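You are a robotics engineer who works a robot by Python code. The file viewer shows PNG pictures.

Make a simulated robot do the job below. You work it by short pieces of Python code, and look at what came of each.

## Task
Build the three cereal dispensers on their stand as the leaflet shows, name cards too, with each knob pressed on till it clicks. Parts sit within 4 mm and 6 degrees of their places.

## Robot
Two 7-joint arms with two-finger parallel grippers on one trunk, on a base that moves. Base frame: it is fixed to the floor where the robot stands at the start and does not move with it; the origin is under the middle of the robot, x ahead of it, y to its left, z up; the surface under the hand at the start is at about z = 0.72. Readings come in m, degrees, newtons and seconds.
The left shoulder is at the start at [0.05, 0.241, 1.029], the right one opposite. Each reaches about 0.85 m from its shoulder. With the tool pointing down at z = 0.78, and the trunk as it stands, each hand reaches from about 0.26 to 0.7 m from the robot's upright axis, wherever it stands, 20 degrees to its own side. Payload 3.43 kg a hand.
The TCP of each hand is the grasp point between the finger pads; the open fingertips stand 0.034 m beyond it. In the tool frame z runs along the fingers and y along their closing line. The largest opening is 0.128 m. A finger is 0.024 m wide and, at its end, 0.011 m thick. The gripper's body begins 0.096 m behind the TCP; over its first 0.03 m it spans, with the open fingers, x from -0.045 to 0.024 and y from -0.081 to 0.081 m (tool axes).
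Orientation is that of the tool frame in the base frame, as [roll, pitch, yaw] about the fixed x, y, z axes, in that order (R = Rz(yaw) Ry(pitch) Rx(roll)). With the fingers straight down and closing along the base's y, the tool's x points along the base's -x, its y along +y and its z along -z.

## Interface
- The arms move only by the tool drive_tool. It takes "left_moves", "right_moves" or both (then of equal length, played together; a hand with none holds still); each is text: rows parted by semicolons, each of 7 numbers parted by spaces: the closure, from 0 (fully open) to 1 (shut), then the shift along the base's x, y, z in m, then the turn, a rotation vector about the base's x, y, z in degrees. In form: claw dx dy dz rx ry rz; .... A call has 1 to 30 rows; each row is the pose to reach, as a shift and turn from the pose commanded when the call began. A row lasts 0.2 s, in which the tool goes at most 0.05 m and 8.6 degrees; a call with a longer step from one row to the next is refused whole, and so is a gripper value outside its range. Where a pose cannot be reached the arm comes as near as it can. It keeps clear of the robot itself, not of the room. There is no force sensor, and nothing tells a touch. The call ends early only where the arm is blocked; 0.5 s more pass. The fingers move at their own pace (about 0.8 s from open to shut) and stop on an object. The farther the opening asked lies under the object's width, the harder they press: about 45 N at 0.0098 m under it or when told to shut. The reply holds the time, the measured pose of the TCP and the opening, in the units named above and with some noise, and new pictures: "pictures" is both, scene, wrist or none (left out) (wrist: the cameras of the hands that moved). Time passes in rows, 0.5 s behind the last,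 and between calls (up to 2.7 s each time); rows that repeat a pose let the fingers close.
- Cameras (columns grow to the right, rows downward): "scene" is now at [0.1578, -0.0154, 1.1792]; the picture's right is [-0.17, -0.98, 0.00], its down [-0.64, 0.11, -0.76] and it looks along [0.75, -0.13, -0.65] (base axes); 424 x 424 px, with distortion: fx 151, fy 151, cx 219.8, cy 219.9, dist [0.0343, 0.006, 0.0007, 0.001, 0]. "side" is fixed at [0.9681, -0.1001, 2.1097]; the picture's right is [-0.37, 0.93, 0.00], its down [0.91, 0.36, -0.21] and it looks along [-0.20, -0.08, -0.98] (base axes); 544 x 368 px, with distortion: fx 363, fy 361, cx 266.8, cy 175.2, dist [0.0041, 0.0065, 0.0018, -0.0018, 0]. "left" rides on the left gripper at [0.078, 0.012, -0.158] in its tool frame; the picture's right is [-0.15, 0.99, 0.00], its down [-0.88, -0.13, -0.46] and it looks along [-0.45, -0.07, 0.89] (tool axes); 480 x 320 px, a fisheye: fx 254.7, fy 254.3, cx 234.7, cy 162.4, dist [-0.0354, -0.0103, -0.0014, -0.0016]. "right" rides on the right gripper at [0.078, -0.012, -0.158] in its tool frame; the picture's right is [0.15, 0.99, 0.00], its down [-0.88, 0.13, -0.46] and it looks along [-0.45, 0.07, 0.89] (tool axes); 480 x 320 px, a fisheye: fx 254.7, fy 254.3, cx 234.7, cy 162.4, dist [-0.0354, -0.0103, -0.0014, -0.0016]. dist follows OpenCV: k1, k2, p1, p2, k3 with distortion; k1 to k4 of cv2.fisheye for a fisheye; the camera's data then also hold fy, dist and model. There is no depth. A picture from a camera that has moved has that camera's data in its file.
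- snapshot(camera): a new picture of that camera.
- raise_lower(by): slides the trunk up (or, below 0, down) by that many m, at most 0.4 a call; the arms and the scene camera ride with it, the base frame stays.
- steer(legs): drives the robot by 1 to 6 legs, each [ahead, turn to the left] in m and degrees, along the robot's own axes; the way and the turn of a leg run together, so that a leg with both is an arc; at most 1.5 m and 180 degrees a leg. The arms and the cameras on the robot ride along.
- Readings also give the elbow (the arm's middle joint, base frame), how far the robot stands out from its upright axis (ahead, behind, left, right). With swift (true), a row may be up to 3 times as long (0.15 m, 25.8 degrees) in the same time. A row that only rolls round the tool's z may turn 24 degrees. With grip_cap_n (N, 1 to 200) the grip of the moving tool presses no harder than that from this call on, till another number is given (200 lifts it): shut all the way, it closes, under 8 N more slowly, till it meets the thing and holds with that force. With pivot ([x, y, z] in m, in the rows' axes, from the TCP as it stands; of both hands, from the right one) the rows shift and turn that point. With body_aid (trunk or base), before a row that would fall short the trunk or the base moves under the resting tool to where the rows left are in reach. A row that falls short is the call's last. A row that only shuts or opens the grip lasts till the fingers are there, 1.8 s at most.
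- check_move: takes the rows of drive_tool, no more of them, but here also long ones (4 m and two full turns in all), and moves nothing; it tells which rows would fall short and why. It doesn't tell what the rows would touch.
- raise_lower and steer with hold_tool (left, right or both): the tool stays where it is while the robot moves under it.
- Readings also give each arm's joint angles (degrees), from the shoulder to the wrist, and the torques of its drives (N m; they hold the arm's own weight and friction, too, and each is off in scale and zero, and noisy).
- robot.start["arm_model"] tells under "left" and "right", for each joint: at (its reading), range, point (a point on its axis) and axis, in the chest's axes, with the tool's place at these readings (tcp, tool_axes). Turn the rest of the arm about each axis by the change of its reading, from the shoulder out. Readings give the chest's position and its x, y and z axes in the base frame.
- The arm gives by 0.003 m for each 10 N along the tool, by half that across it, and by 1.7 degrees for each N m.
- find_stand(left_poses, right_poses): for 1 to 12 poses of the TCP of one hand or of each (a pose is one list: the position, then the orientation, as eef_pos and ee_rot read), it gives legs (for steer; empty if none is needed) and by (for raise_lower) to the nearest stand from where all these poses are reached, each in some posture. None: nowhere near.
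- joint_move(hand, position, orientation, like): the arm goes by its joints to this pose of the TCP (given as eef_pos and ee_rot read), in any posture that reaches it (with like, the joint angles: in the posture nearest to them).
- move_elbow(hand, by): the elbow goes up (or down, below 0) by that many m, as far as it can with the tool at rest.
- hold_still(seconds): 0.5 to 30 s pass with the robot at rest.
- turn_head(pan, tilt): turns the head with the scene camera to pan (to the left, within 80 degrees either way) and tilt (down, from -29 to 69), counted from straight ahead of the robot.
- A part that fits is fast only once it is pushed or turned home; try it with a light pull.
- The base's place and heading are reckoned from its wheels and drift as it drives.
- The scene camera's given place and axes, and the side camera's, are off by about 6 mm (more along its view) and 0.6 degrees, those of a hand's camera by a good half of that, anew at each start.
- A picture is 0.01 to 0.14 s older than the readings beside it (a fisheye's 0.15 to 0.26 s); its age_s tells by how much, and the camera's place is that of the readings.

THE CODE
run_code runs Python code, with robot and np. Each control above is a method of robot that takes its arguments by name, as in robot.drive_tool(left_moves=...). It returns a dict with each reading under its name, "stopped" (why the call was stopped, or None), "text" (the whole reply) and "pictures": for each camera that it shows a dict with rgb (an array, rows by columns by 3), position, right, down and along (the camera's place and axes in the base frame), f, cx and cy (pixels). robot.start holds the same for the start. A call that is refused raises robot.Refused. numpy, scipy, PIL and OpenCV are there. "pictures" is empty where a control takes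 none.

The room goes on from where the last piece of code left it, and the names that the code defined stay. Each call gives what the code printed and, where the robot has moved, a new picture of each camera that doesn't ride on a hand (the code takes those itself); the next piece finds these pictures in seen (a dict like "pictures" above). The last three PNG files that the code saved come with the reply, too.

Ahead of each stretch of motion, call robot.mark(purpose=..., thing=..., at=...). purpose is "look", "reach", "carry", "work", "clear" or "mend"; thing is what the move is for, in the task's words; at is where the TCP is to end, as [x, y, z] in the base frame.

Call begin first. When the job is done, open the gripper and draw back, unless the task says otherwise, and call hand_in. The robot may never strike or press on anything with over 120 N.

Request:
begin()

```text
The code runs in /workdir/runs/start0.
clock: 0.0
left_eef_pos: [0.4313, 0.0907, 1.0721]
left_ee_rot: [180.0, 0.0, -179.8]
left_grip_width: 0.1283
left_joint angles: [118.1, 20.4, -77.6, 79.2, -66.0, 115.2, -112.8]
left_joint torques: [10.93, 0.89, 7.5, -2.78, -0.09, 0.0, 0.07]
left_elbow: [0.3096, 0.3315, 1.1738]
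right_eef_pos: [0.3736, -0.2354, 1.0931]
right_ee_rot: [180.0, 0.0, -180.0]
right_grip_width: 0.1279
right_joint angles: [134.9, 45.9, -92.7, 95.3, -53.9, 115.2, -123.0]
right_joint torques: [9.86, -3.4, 3.62, -2.16, -0.05, 0.13, 0.02]
right_elbow: [0.2157, -0.4496, 1.1932]
trunk travel left (down, up): [-0.2, 0.201]
robot x, y, heading: [-0.0021, 0.0002, 0.2]
stands out: [0.476, 0.28, 0.399, 0.513]
chest position: [0.0011, -0.0002, 1.0282]
chest axes: [[1.0, 0.0, 0.0], [0.0, 1.0, 0.0], [0.0, 0.0, 1.0]]
head pan, tilt: [-10.0, 40.5]
at 0 s; pictures: scene, side
```

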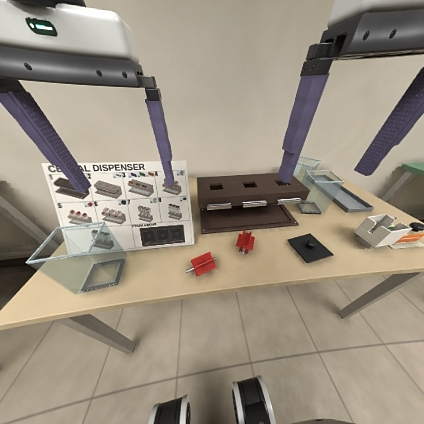

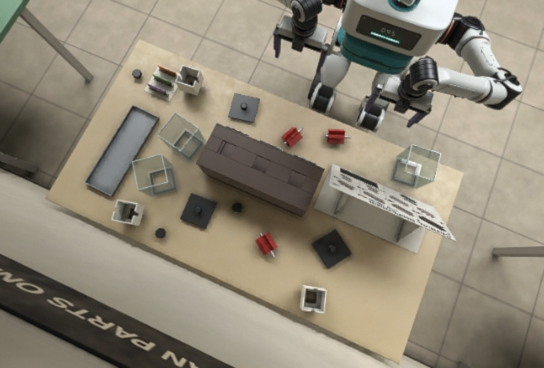

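```python
import cv2, numpy as np, json
from PIL import Image
print(robot.start.keys())
print(robot.start['text'])
print(robot.start['arm_model'])
P={}
for c in ['scene','side','left','right']:
    r=robot.snapshot(camera=c)
    P[c]=r['pictures'][c]
    print(c,{k:v for k,v in P[c].items() if k!='rgb'})
def save(name,img,s=1,box=None):
    if box: img=img[box[1]:box[3],box[0]:box[2]]
    im=cv2.resize(img,None,fx=s,fy=s,interpolation=cv2.INTER_CUBIC)
    Image.fromarray(im).save(name)
save('a.png',P['side']['rgb'],3)
save('b.png',P['left']['rgb'],3)
save('c.png',P['right']['rgb'],3)
```

```text
dict_keys(['stopped', 'text', 'clock', 'left_eef_pos', 'left_ee_rot', 'left_grip_width', 'left_joint angles', 'left_joint torques', 'left_elbow', 'right_eef_pos', 'right_ee_rot', 'right_grip_width', 'right_joint angles', 'right_joint torques', 'right_elbow', 'trunk travel left (down, up)', 'robot x, y, heading', 'stands out', 'chest position', 'chest axes', 'head pan, tilt', 'pictures', 'arm_model'])
clock: 0.0
left_eef_pos: [0.4313, 0.0907, 1.0721]
left_ee_rot: [180.0, 0.0, -179.8]
left_grip_width: 0.1283
left_joint angles: [118.1, 20.4, -77.6, 79.2, -66.0, 115.2, -112.8]
left_joint torques: [10.93, 0.89, 7.5, -2.78, -0.09, 0.0, 0.07]
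left_elbow: [0.3096, 0.3315, 1.1738]
right_eef_pos: [0.3736, -0.2354, 1.0931]
right_ee_rot: [180.0, 0.0, -180.0]
right_grip_width: 0.1279
right_joint angles: [134.9, 45.9, -92.7, 95.3, -53.9, 115.2, -123.0]
right_joint torques: [9.86, -3.4, 3.62, -2.16, -0.05, 0.13, 0.02]
right_elbow: [0.2157, -0.4496, 1.1932]
trunk travel left (down, up): [-0.2, 0.201]
robot x, y, heading: [-0.0021, 0.0002, 0.2]
stands out: [0.476, 0.28, 0.399, 0.513]
chest position: [0.0011, -0.0002, 1.0282]
chest axes: [[1.0, 0.0, 0.0], [0.0, 1.0, 0.0], [0.0, 0.0, 1.0]]
head pan, tilt: [-10.0, 40.5]
{'left': {'at': [118.1, 20.37, -77.63, 79.16, -66.0, 115.16, -112.77], 'range': [[-66.0, 170.0], [-23.0, 147.0], [-147.0, 147.0], [2.0, 144.0], [-164.0, 164.0], [-115.0, 115.0], [-172.0, 172.0]], 'point': [[0.05, 0.1768, 0.0], [0.05, 0.2412, 0.0], [0.1269, 0.2735, 0.0411], [0.3103, 0.3307, 0.1439], [0.3595, 0.2609, 0.1921], [0.4311, 0.0908, 0.279], [0.4311, 0.0908, 0.224]], 'axis': [[0.0, -1.0, 0.0], [-0.4711, 0.0, 0.8821], [-0.8269, -0.348, -0.4416], [0.5259, -0.2008, -0.8265], [-0.3509, 0.834, -0.4259], [0.9217, 0.3879, 0.0002], [-0.0005, 0.0007, 1.0]], 'slides': [False, False, False, False, False, False, False], 'tcp': [0.4312, 0.0907, 0.043], 'tool_axes': [[-1.0, -0.0009, -0.0005], [-0.0009, 1.0, -0.0007], [0.0005, -0.0007, -1.0]]}, 'right': {'at': [134.89, 45.86, -92.66, 95.31, -53.9, 115.16, -122.98], 'range': [[-66.0, 170.0], [-23.0, 147.0], [-147.0, 147.0], [2.0, 144.0], [-164.0, 164.0], [-115.0, 115.0], [-172.0, 172.0]], 'point': [[0.05, -0.1767, 0.0], [0.05, -0.2411, 0.0], [0.0959, -0.3079, 0.0457], [0.2138, -0.4497, 0.1618], [0.2719, -0.3898, 0.2133], [0.3724, -0.2349, 0.3001], [0.3724, -0.2349, 0.2451]], 'axis': [[0.0, -1.0, 0.0], [0.7058, 0.0, -0.7085], [0.4934, -0.7176, 0.4915], [-0.6814, 0.0324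, 0.7312], [0.4926, 0.7592, 0.4254], [-0.8389, 0.5443, 0.0], [0.0001, 0.0002, -1.0]], 'slides': [False, False, False, False, False, False, False], 'tcp': [0.3724, -0.2349, 0.0641], 'tool_axes': [[-1.0, 0.0, -0.0001], [0.0, 1.0, 0.0002], [0.0001, 0.0002, -1.0]]}}
scene {'position': array([ 0.1578, -0.0154,  1.1792]), 'right': array([-0.1735, -0.9848,  0.    ]), 'down': array([-0.6402,  0.1128, -0.7599]), 'along': array([ 0.7484, -0.1318, -0.65  ]), 'f': 151.0, 'cx': 219.8, 'cy': 219.9, 'fy': 151.0, 'dist': array([0.0343, 0.006 , 0.0007, 0.001 , 0.    ]), 'model': 'radial', 'age_s': 0.039}
side {'position': array([ 0.9681, -0.1001,  2.1097]), 'right': array([-0.3687,  0.9296,  0.    ]), 'down': array([ 0.9079,  0.3601, -0.2144]), 'along': array([-0.1993, -0.079 , -0.9767]), 'f': 363.0, 'cx': 266.8, 'cy': 175.2, 'fy': 361.0, 'dist': array([ 0.0041,  0.0065,  0.0018, -0.0018,  0.    ]), 'model': 'radial', 'age_s': 0.048}
left {'position': array([0.354 , 0.1031, 1.2301]), 'right': array([ 1.445e-01,  9.895e-01, -6.000e-04]), 'down': array([ 0.8806, -0.1284,  0.4562]), 'along': array([ 0.4513, -0.0664, -0.8899]), 'f': 254.7, 'cx': 234.7, 'cy': 162.4, 'fy': 254.3, 'dist': array([-0.0354, -0.0103, -0.0014, -0.0016]), 'model': 'fisheye', 'age_s': 0.193}
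right {'position': array([ 0.2949, -0.2459,  1.2513]), 'right': array([-1.464e-01,  9.892e-01,  8.000e-04]), 'down': array([0.8808, 0.13  , 0.4553]), 'along': array([ 0.4503,  0.0673, -0.8903]), 'f': 254.7, 'cx': 234.7, 'cy': 162.4, 'fy': 254.3, 'dist': array([-0.0354, -0.0103, -0.0014, -0.0016]), 'model': 'fisheye', 'age_s': 0.207}
at 0 s; pictures: a.png, b.png, c.png
```

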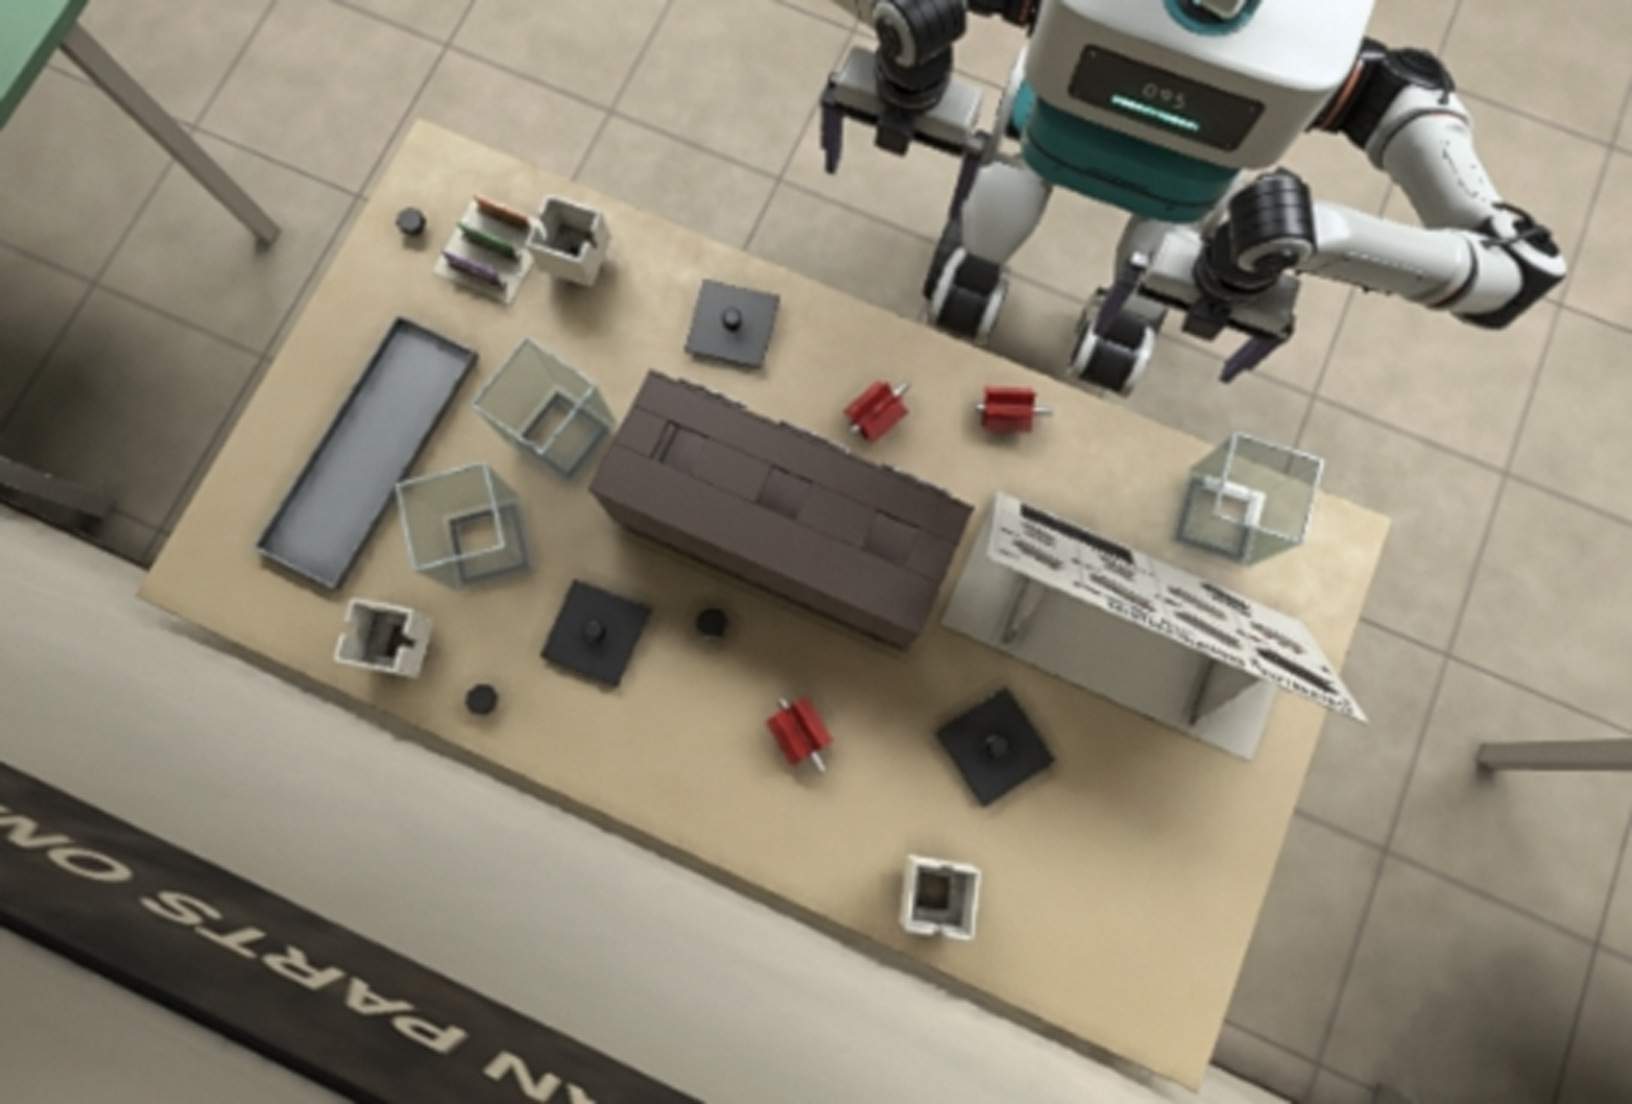

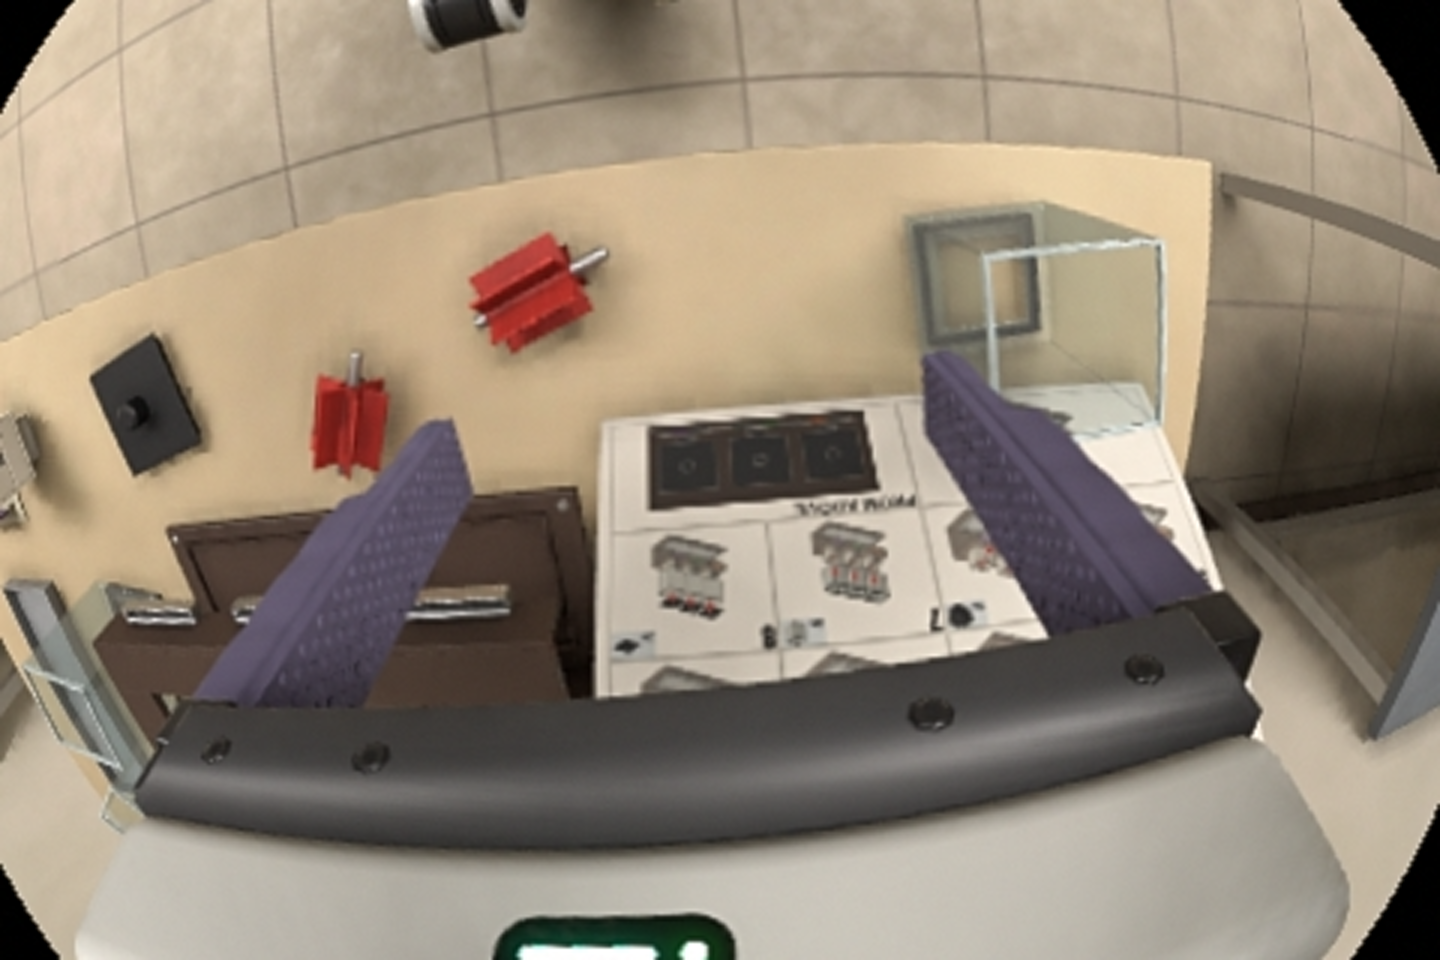

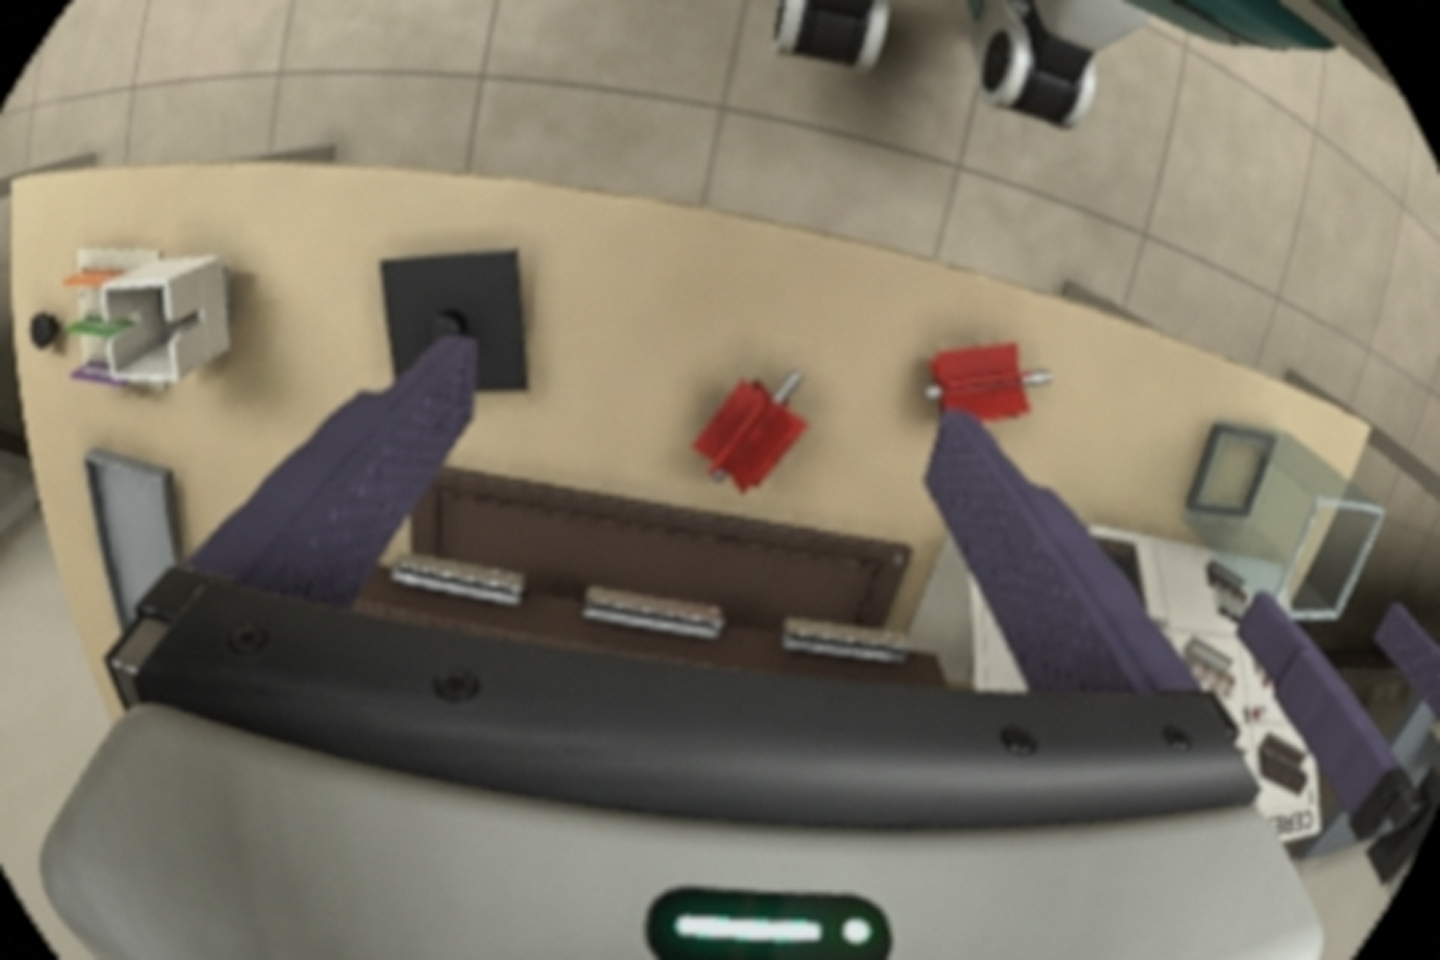

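```python
def snap(c,n=1):
    acc=None
    for i in range(n):
        p=robot.snapshot(camera=c)['pictures'][c]
        a=p['rgb'].astype(np.float32)
        acc=a if acc is None else acc+a
    p=dict(p); p['rgb']=np.clip(acc/n+0.5,0,255).astype(np.uint8)
    return p
S0=snap('scene',8); D0=snap('side',8); L0=snap('left',6); R0=snap('right',6)
save('a.png',S0['rgb'],9,(30,150,210,270))
save('b.png',S0['rgb'],6,(180,140,424,290))
save('c.png',L0['rgb'][::-1,::-1],6,(60,70,300,210))
print(robot.snapshot(camera='side')['text'])
```

```text
taken
at 0 s; pictures: a.png, b.png, c.png
```

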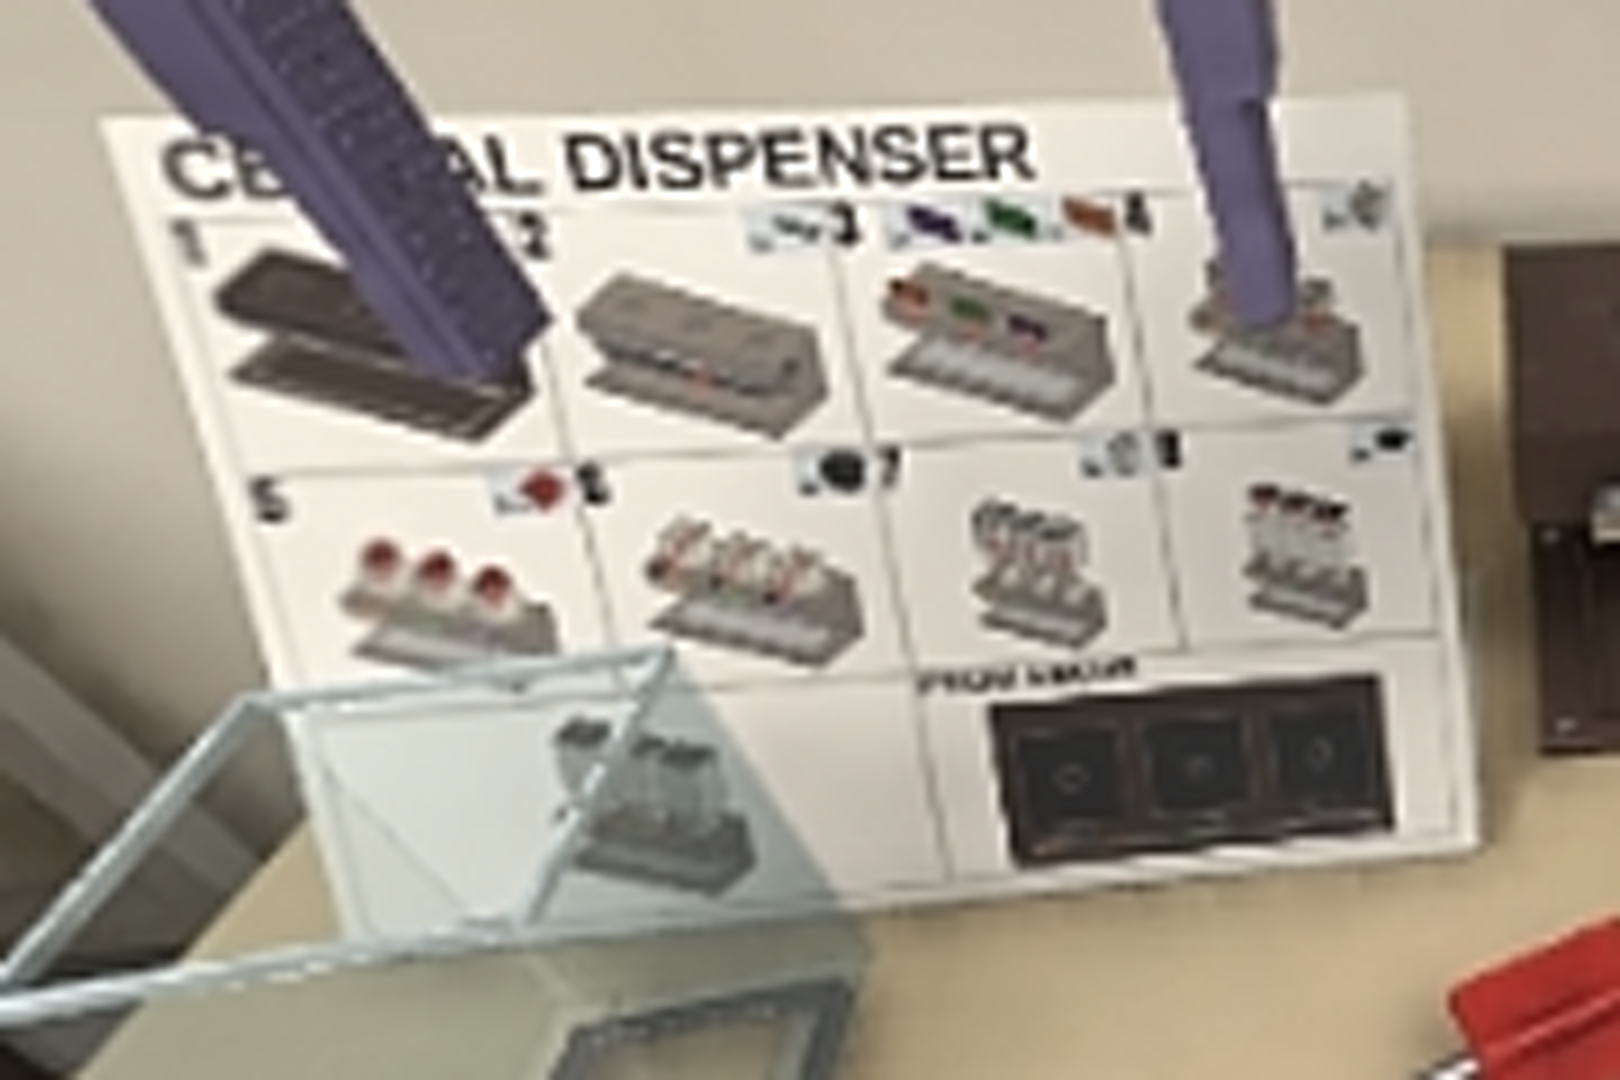

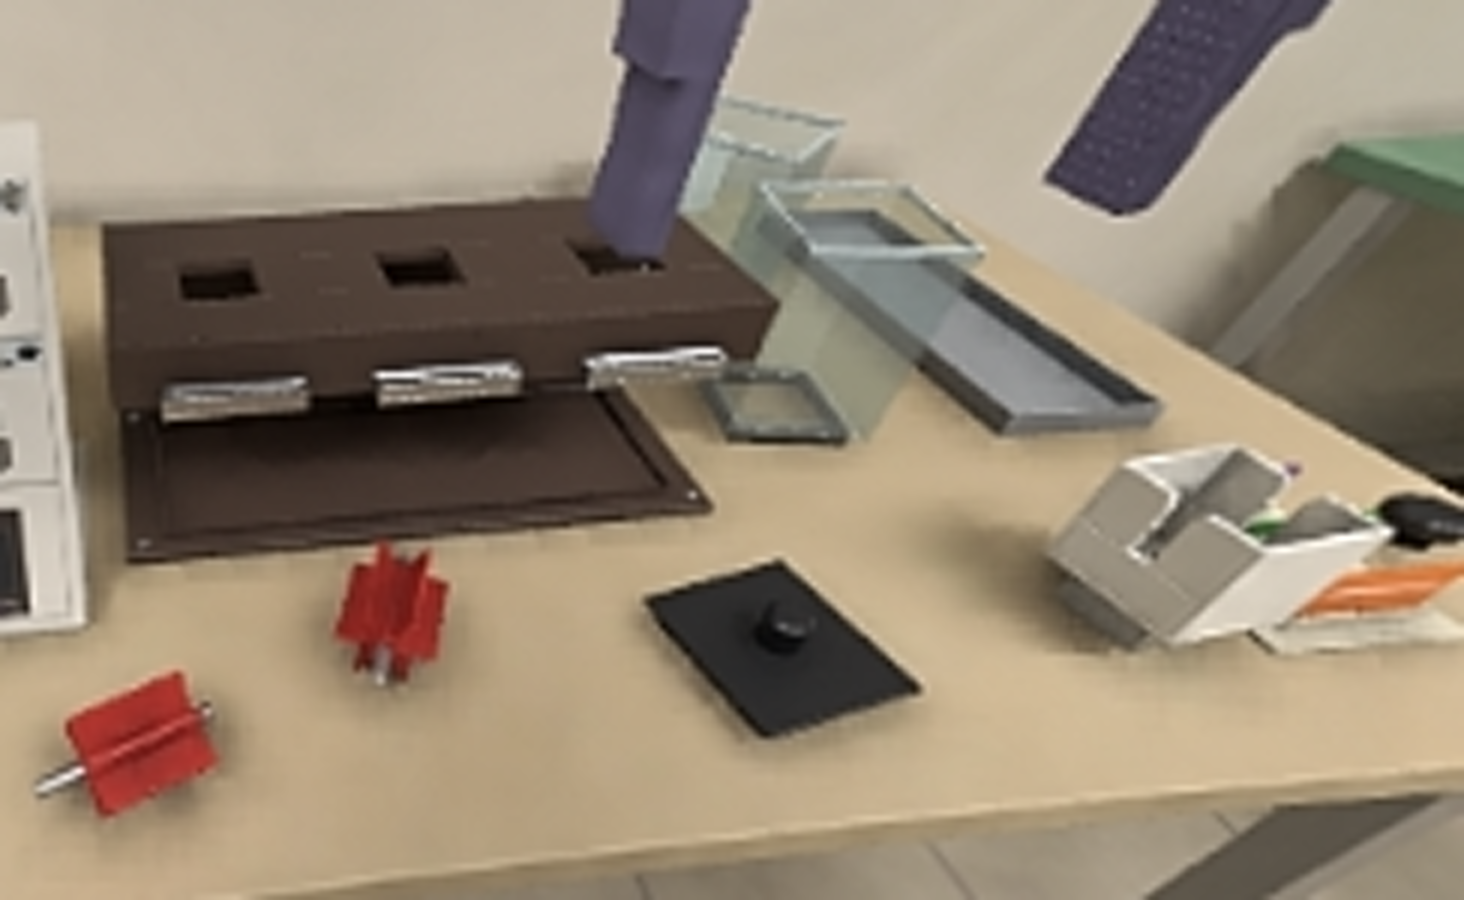

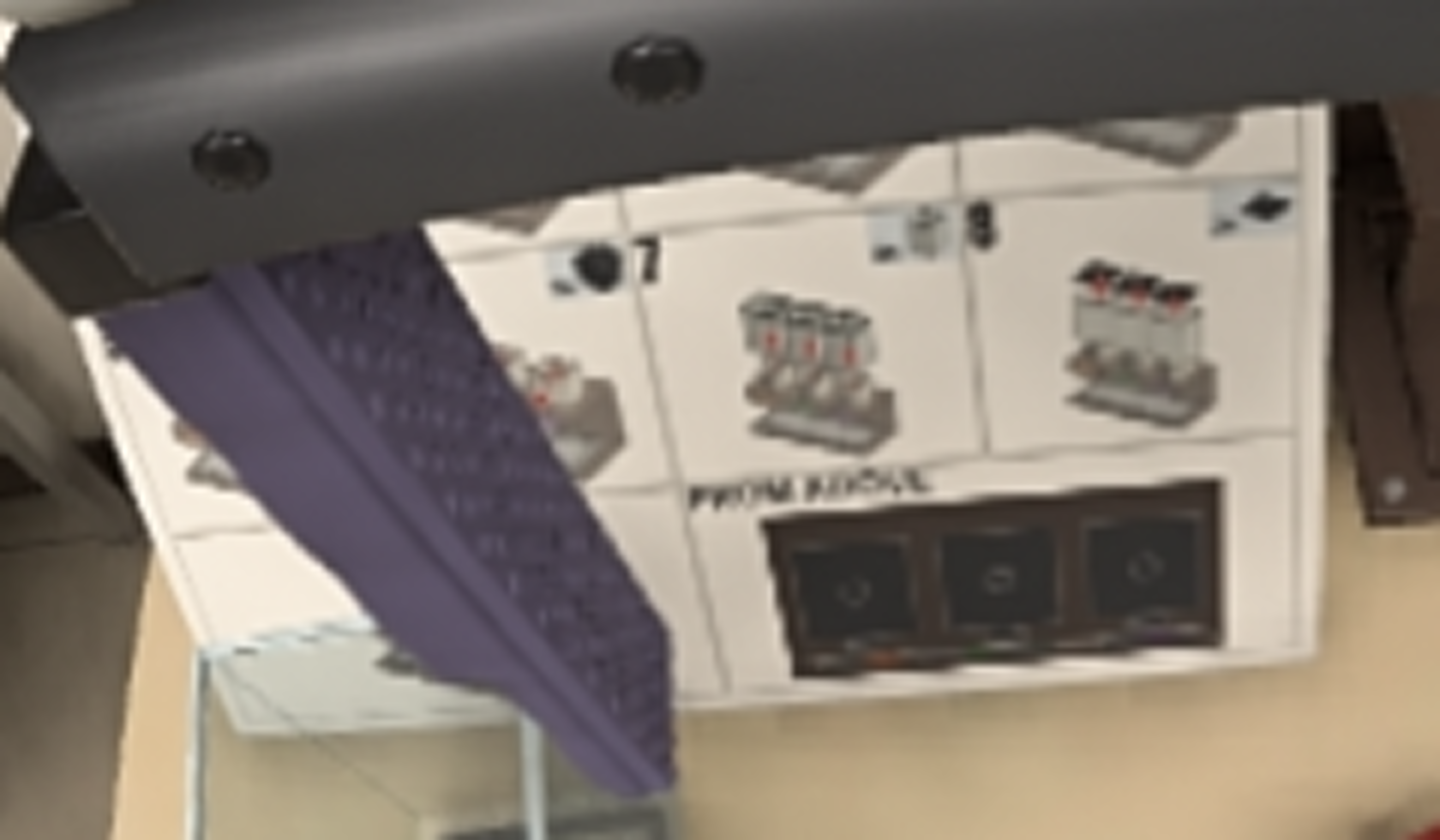

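```python
import time
from scipy.spatial.transform import Rotation as Rot
from scipy.optimize import least_squares
def KD(p):
    K=np.array([[p['f'],0,p['cx']],[0,p.get('fy',p['f']),p['cy']],[0,0,1.]])
    return K,np.array(p['dist'],float)
def Rcam(p):
    M=np.array([p['right'],p['down'],p['along']],float)
    u,s,vt=np.linalg.svd(M); return u@vt
def proj(p,X):
    X=np.atleast_2d(np.array(X,float)); C=(X-p['position'])@Rcam(p).T
    K,D=KD(p)
    if p['model']=='fisheye':
        r=np.hypot(C[:,0],C[:,1])+1e-12; th=np.arctan2(r,C[:,2])
        td=th*(1+D[0]*th**2+D[1]*th**4+D[2]*th**6+D[3]*th**8)
        x=C[:,0]/r*td; y=C[:,1]/r*td
    else:
        a=C[:,0]/C[:,2]; b=C[:,1]/C[:,2]; r2=a*a+b*b
        k=1+D[0]*r2+D[1]*r2**2+D[4]*r2**3
        x=a*k+2*D[2]*a*b+D[3]*(r2+2*a*a); y=b*k+D[2]*(r2+2*b*b)+2*D[3]*a*b
    return np.stack([K[0,0]*x+K[0,2],K[1,1]*y+K[1,2]],1)
def ray(p,uv):
    uv=np.atleast_2d(np.array(uv,float)); K,D=KD(p)
    x=(uv[:,0]-K[0,2])/K[0,0]; y=(uv[:,1]-K[1,2])/K[1,1]
    if p['model']=='fisheye':
        td=np.hypot(x,y)+1e-12; th=td.copy()
        for i in range(30): th=td/(1+D[0]*th**2+D[1]*th**4+D[2]*th**6+D[3]*th**8)
        C=np.stack([x/td*np.sin(th),y/td*np.sin(th),np.cos(th)],1)
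    else:
        a=x.copy(); b=y.copy()
        for i in range(50):
            r2=a*a+b*b;k=1+D[0]*r2+D[1]*r2**2+D[4]*r2**3
            a,b=(x-2*D[2]*a*b-D[3]*(r2+2*a*a))/k,(y-D[2]*(r2+2*b*b)-2*D[3]*a*b)/k
        C=np.stack([a,b,np.ones_like(a)],1); C/=np.linalg.norm(C,axis=1)[:,None]
    return C@Rcam(p)
def onz(p,uv,z):
    d=ray(p,uv); t=(z-p['position'][2])/d[:,2]
    o=p['position']+d*t[:,None]
    return o[0] if len(o)==1 else o
def tri(*obs):
    A=np.zeros((3,3));b=np.zeros(3);L=[]
    for p,uv in obs:
        d=ray(p,uv)[0]; M=np.eye(3)-np.outer(d,d); A+=M;b+=M@p['position'];L.append((M,p['position']))
    X=np.linalg.solve(A,b)
    return X.round(4),[round(float(np.linalg.norm(M@(X-o))),4) for M,o in L]
def ortho(p,z,x0,x1,y0,y1,res=0.001,grid=0.05):
    # up = +x, left = +y
    xs=np.arange(x1,x0,-res); ys=np.arange(y1,y0,-res)
    X,Y=np.meshgrid(xs,ys,indexing='ij')
    uv=proj(p,np.stack([X.ravel(),Y.ravel(),np.full(X.size,z)],1)).reshape(X.shape+(2,)).astype(np.float32)
    im=cv2.remap(p['rgb'],uv[...,0],uv[...,1],cv2.INTER_CUBIC)
    if grid:
        ov=im.copy()
        for gx in np.arange(np.ceil(x0/grid)*grid,x1,grid):
            r=int(round((x1-gx)/res)); cv2.line(ov,(0,r),(im.shape[1],r),(0,0,255),1); cv2.putText(im,'%.3f'%gx,(2,r-2),0,0.45,(0,0,255),1);cv2.putText(ov,'%.3f'%gx,(2,r-2),0,0.45,(0,0,255),1)
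        for gy in np.arange(np.ceil(y0/grid)*grid,y1,grid):
            c=int(round((y1-gy)/res)); cv2.line(ov,(c,0),(c,im.shape[0]),(0,0,255),1); cv2.putText(im,'%.3f'%gy,(c+2,12),0,0.4,(0,0,255),1);cv2.putText(ov,'%.3f'%gy,(c+2,12),0,0.4,(0,0,255),1)
        im=cv2.addWeighted(im,0.75,ov,0.25,0)
    return im
def put(name,im): Image.fromarray(im).save(name)
def zoom(p,box,s,ticks=10,gam=1.0):
    img=p['rgb'] if isinstance(p,dict) else p
    x0,y0,x1,y1=box
    M=np.array([[s,0,-x0*s],[0,s,-y0*s]],float)
    im=cv2.warpAffine(img,M,(int((x1-x0)*s),int((y1-y0)*s)),flags=cv2.INTER_CUBIC)
    if gam!=1: im=(255*(im/255.)**gam).astype(np.uint8)
    if ticks:
        for u in range(int(np.ceil(x0/ticks))*ticks,int(x1),ticks):
            c=int(round((u-x0)*s)); cv2.line(im,(c,0),(c,8),(0,0,255),1); cv2.putText(im,str(u),(c-10,20),0,0.38,(0,0,255),1)
        for v in range(int(np.ceil(y0/ticks))*ticks,int(y1),ticks):
            r=int(round((v-y0)*s)); cv2.line(im,(0,r),(8,r),(0,0,255),1); cv2.putText(im,str(v),(10,r+4),0,0.38,(0,0,255),1)
    return im
np.set_printoptions(precision=4,suppress=True)
put('a.png',ortho(D0,0.72,0.25,1.15,-0.85,0.65,0.001))
put('b.png',zoom(D0,(30,30,280,260),6,gam=0.8))
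put('c.png',zoom(D0,(220,100,480,330),6,gam=0.8))
```

```text
at 0 s; pictures: a.png, b.png, c.png
```

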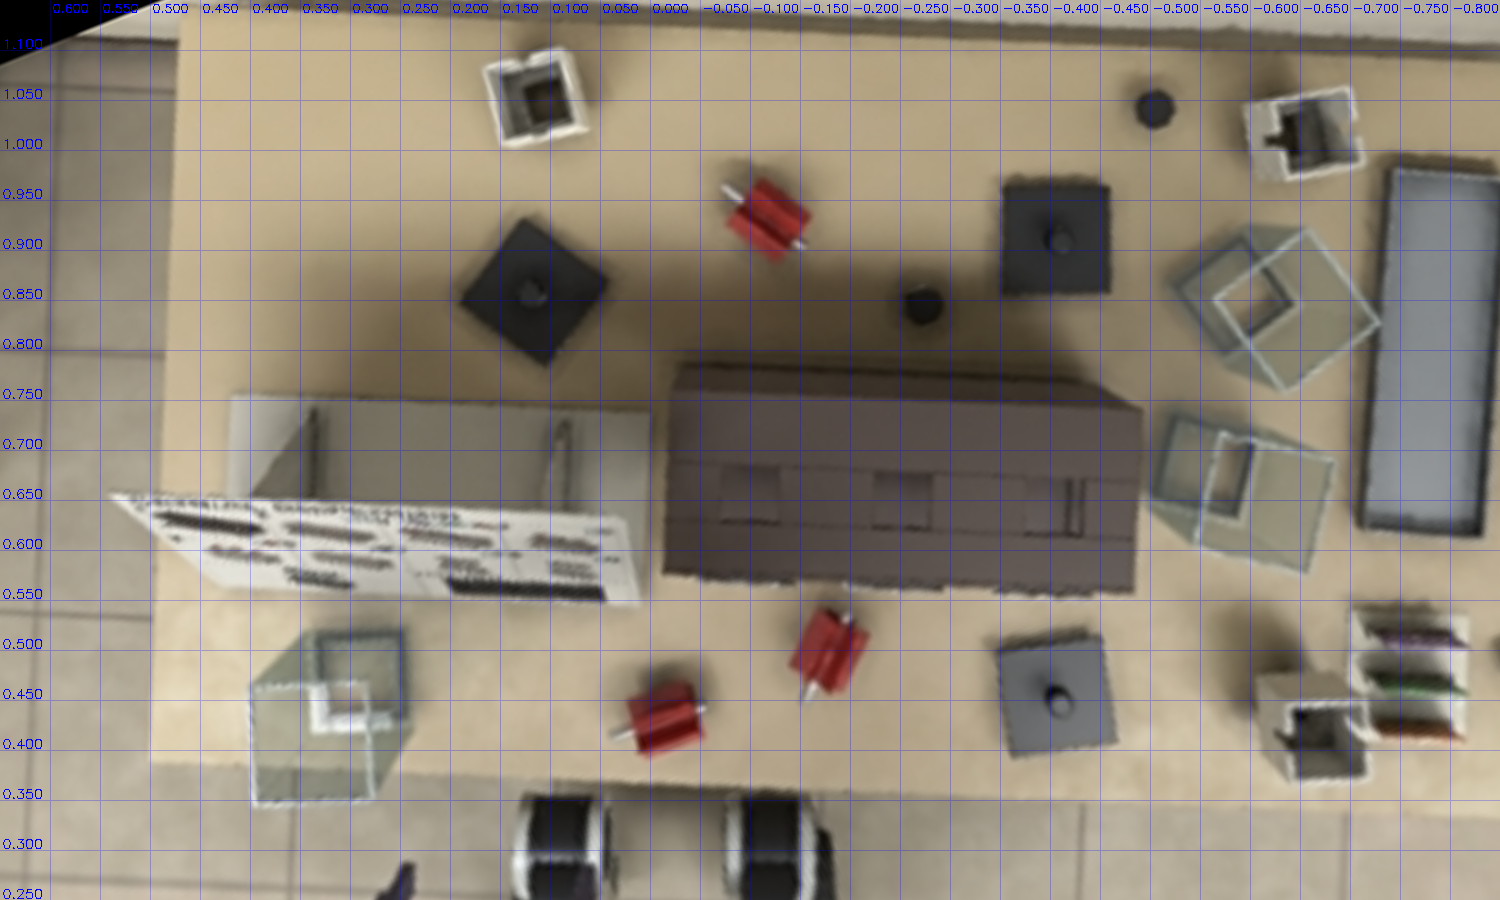

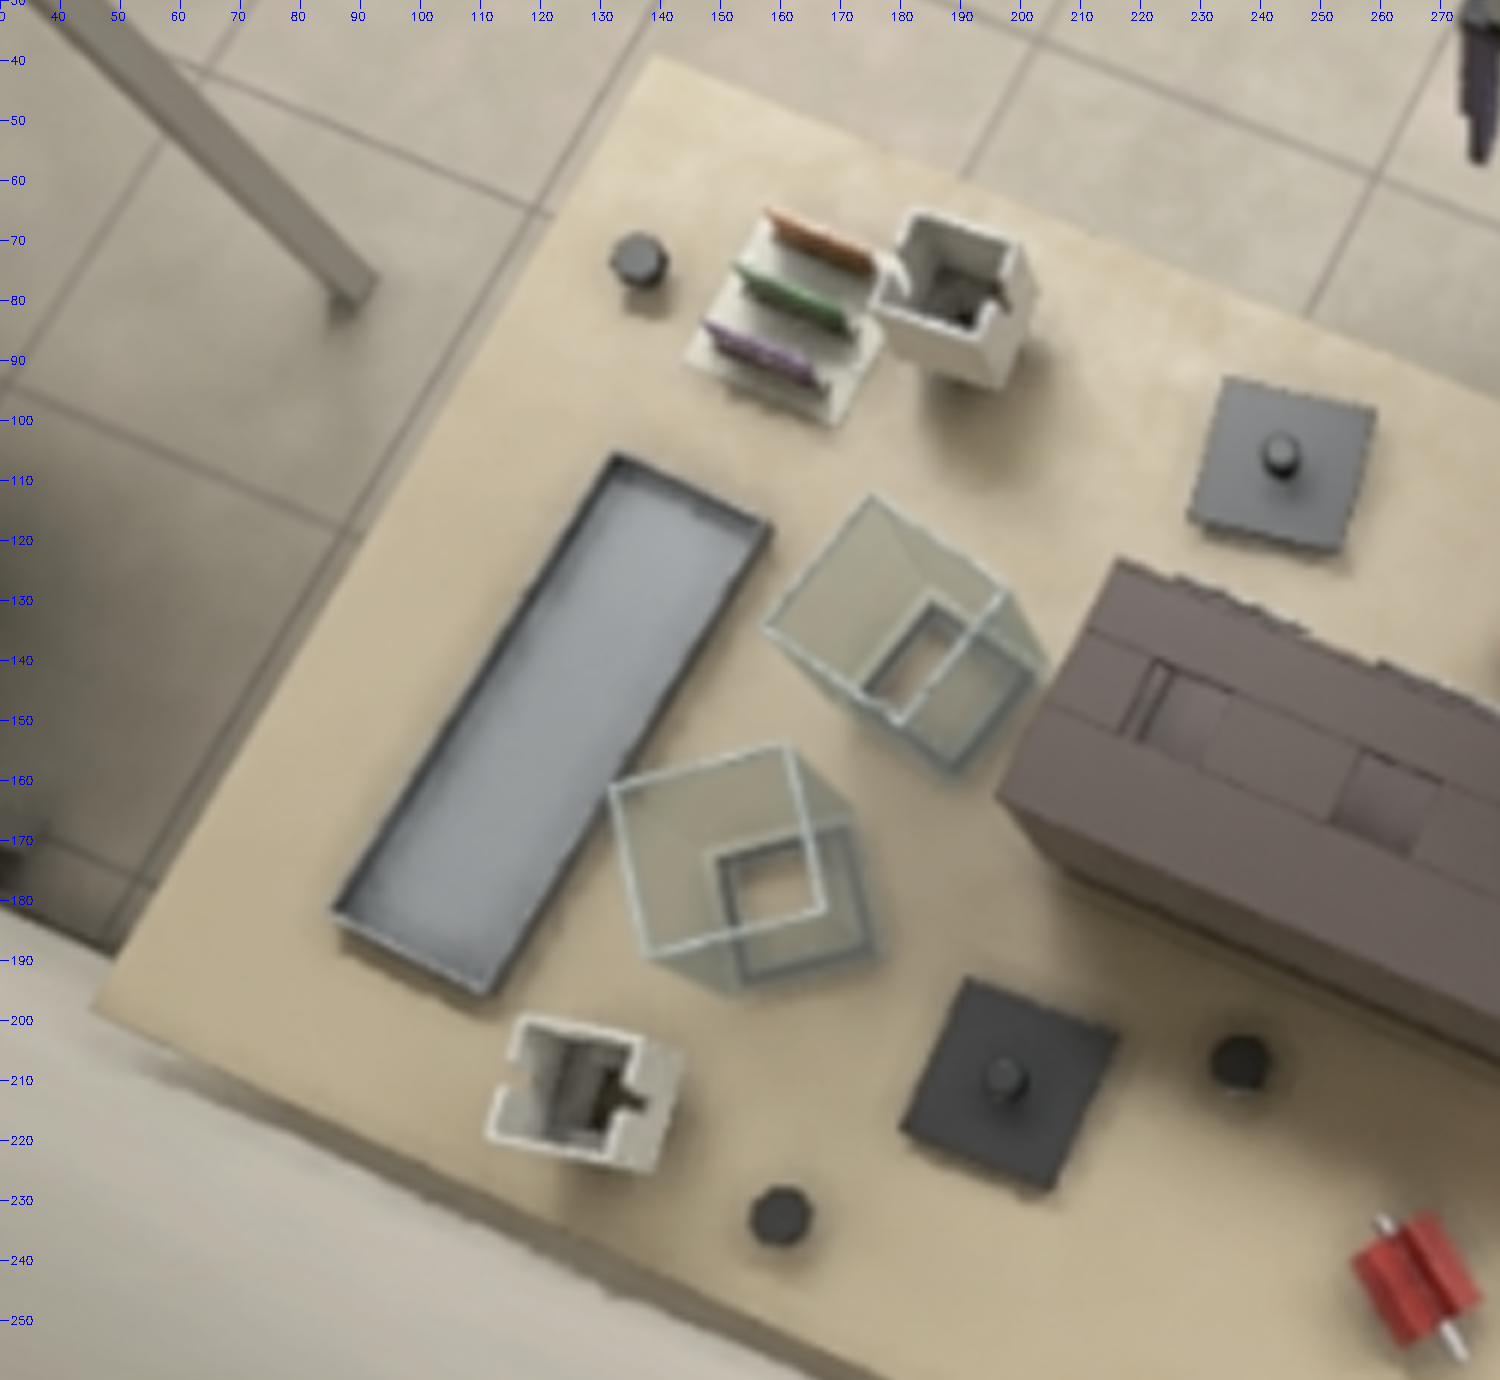

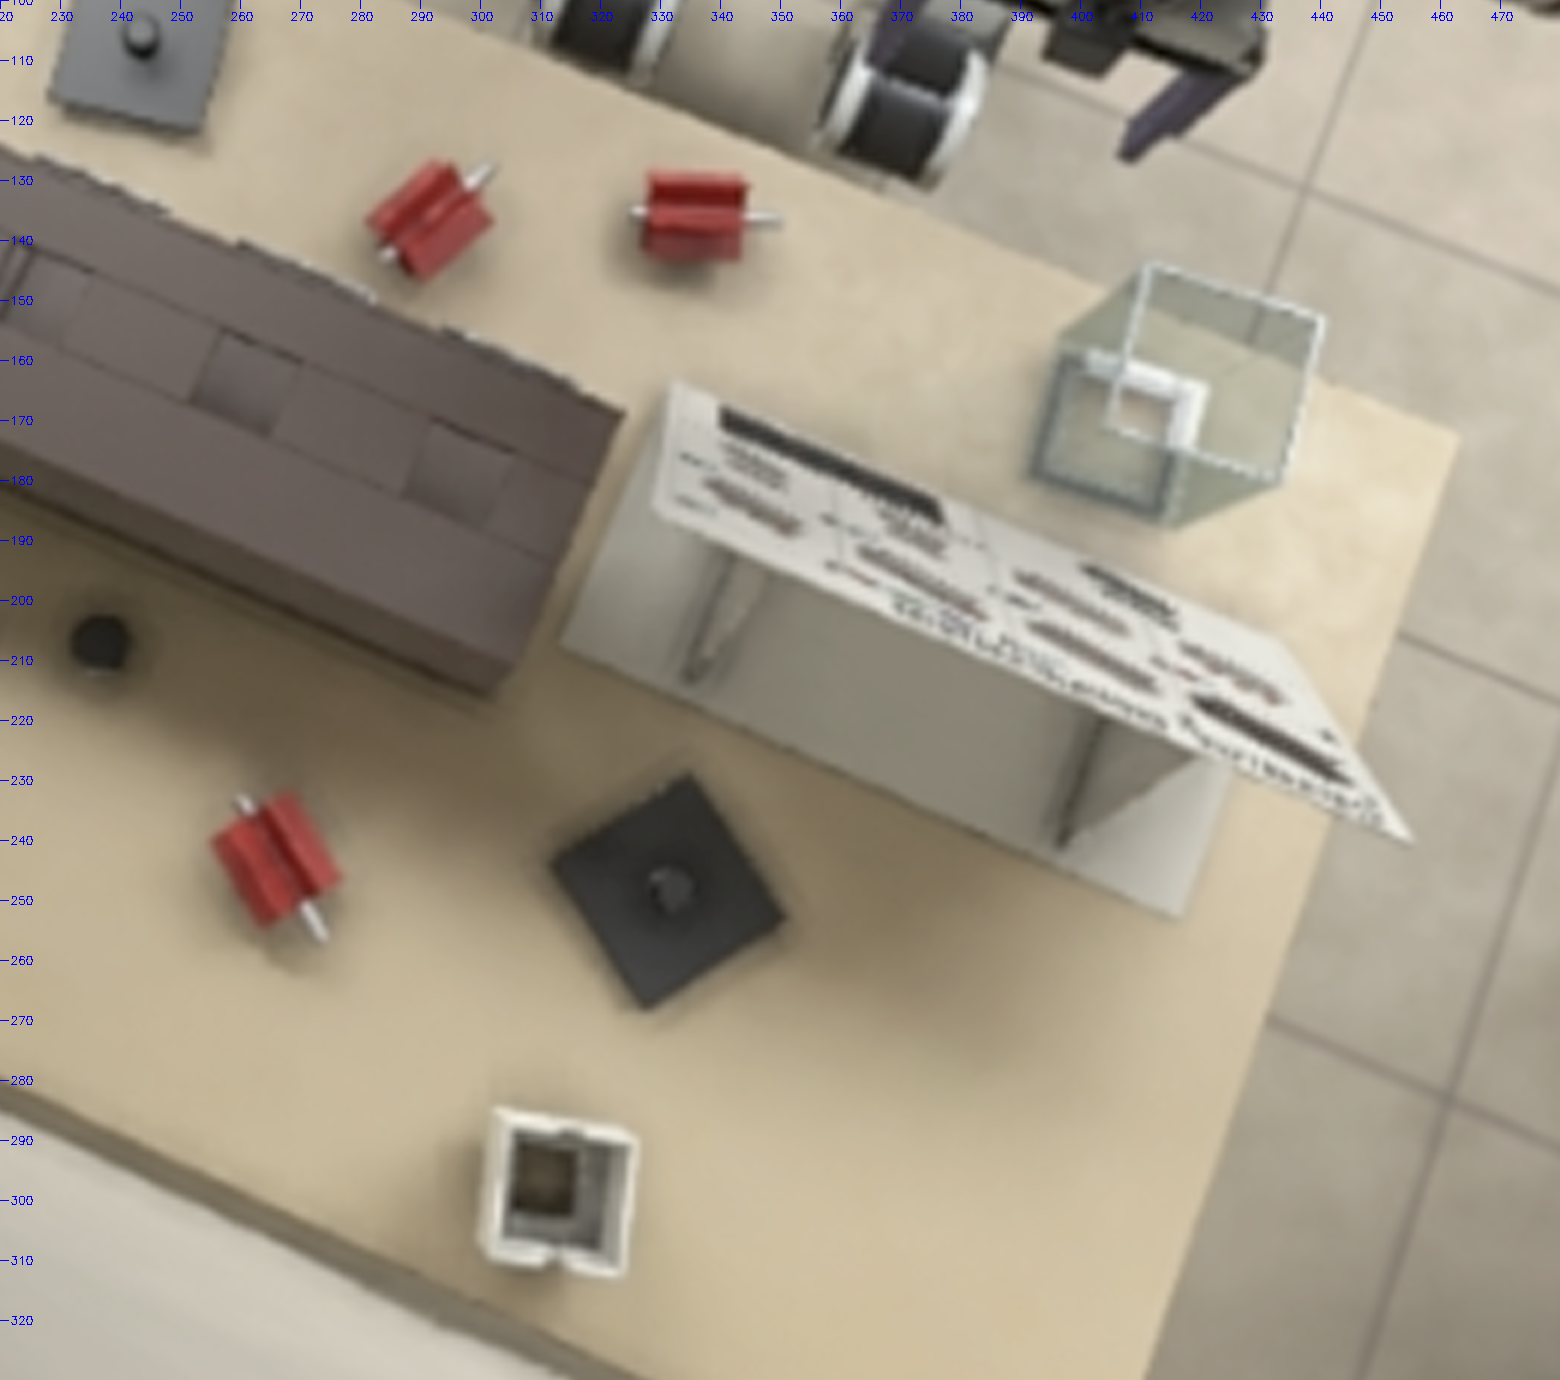

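```python
put('a.png',zoom(S0,(190,160,320,245),12,ticks=5,gam=0.6))
put('b.png',zoom(R0,(110,140,330,240),7,gam=0.6))
put('c.png',zoom(L0,(20,145,220,260),8,gam=0.6))
```

```text
at 0 s; pictures: a.png, b.png, c.png
```

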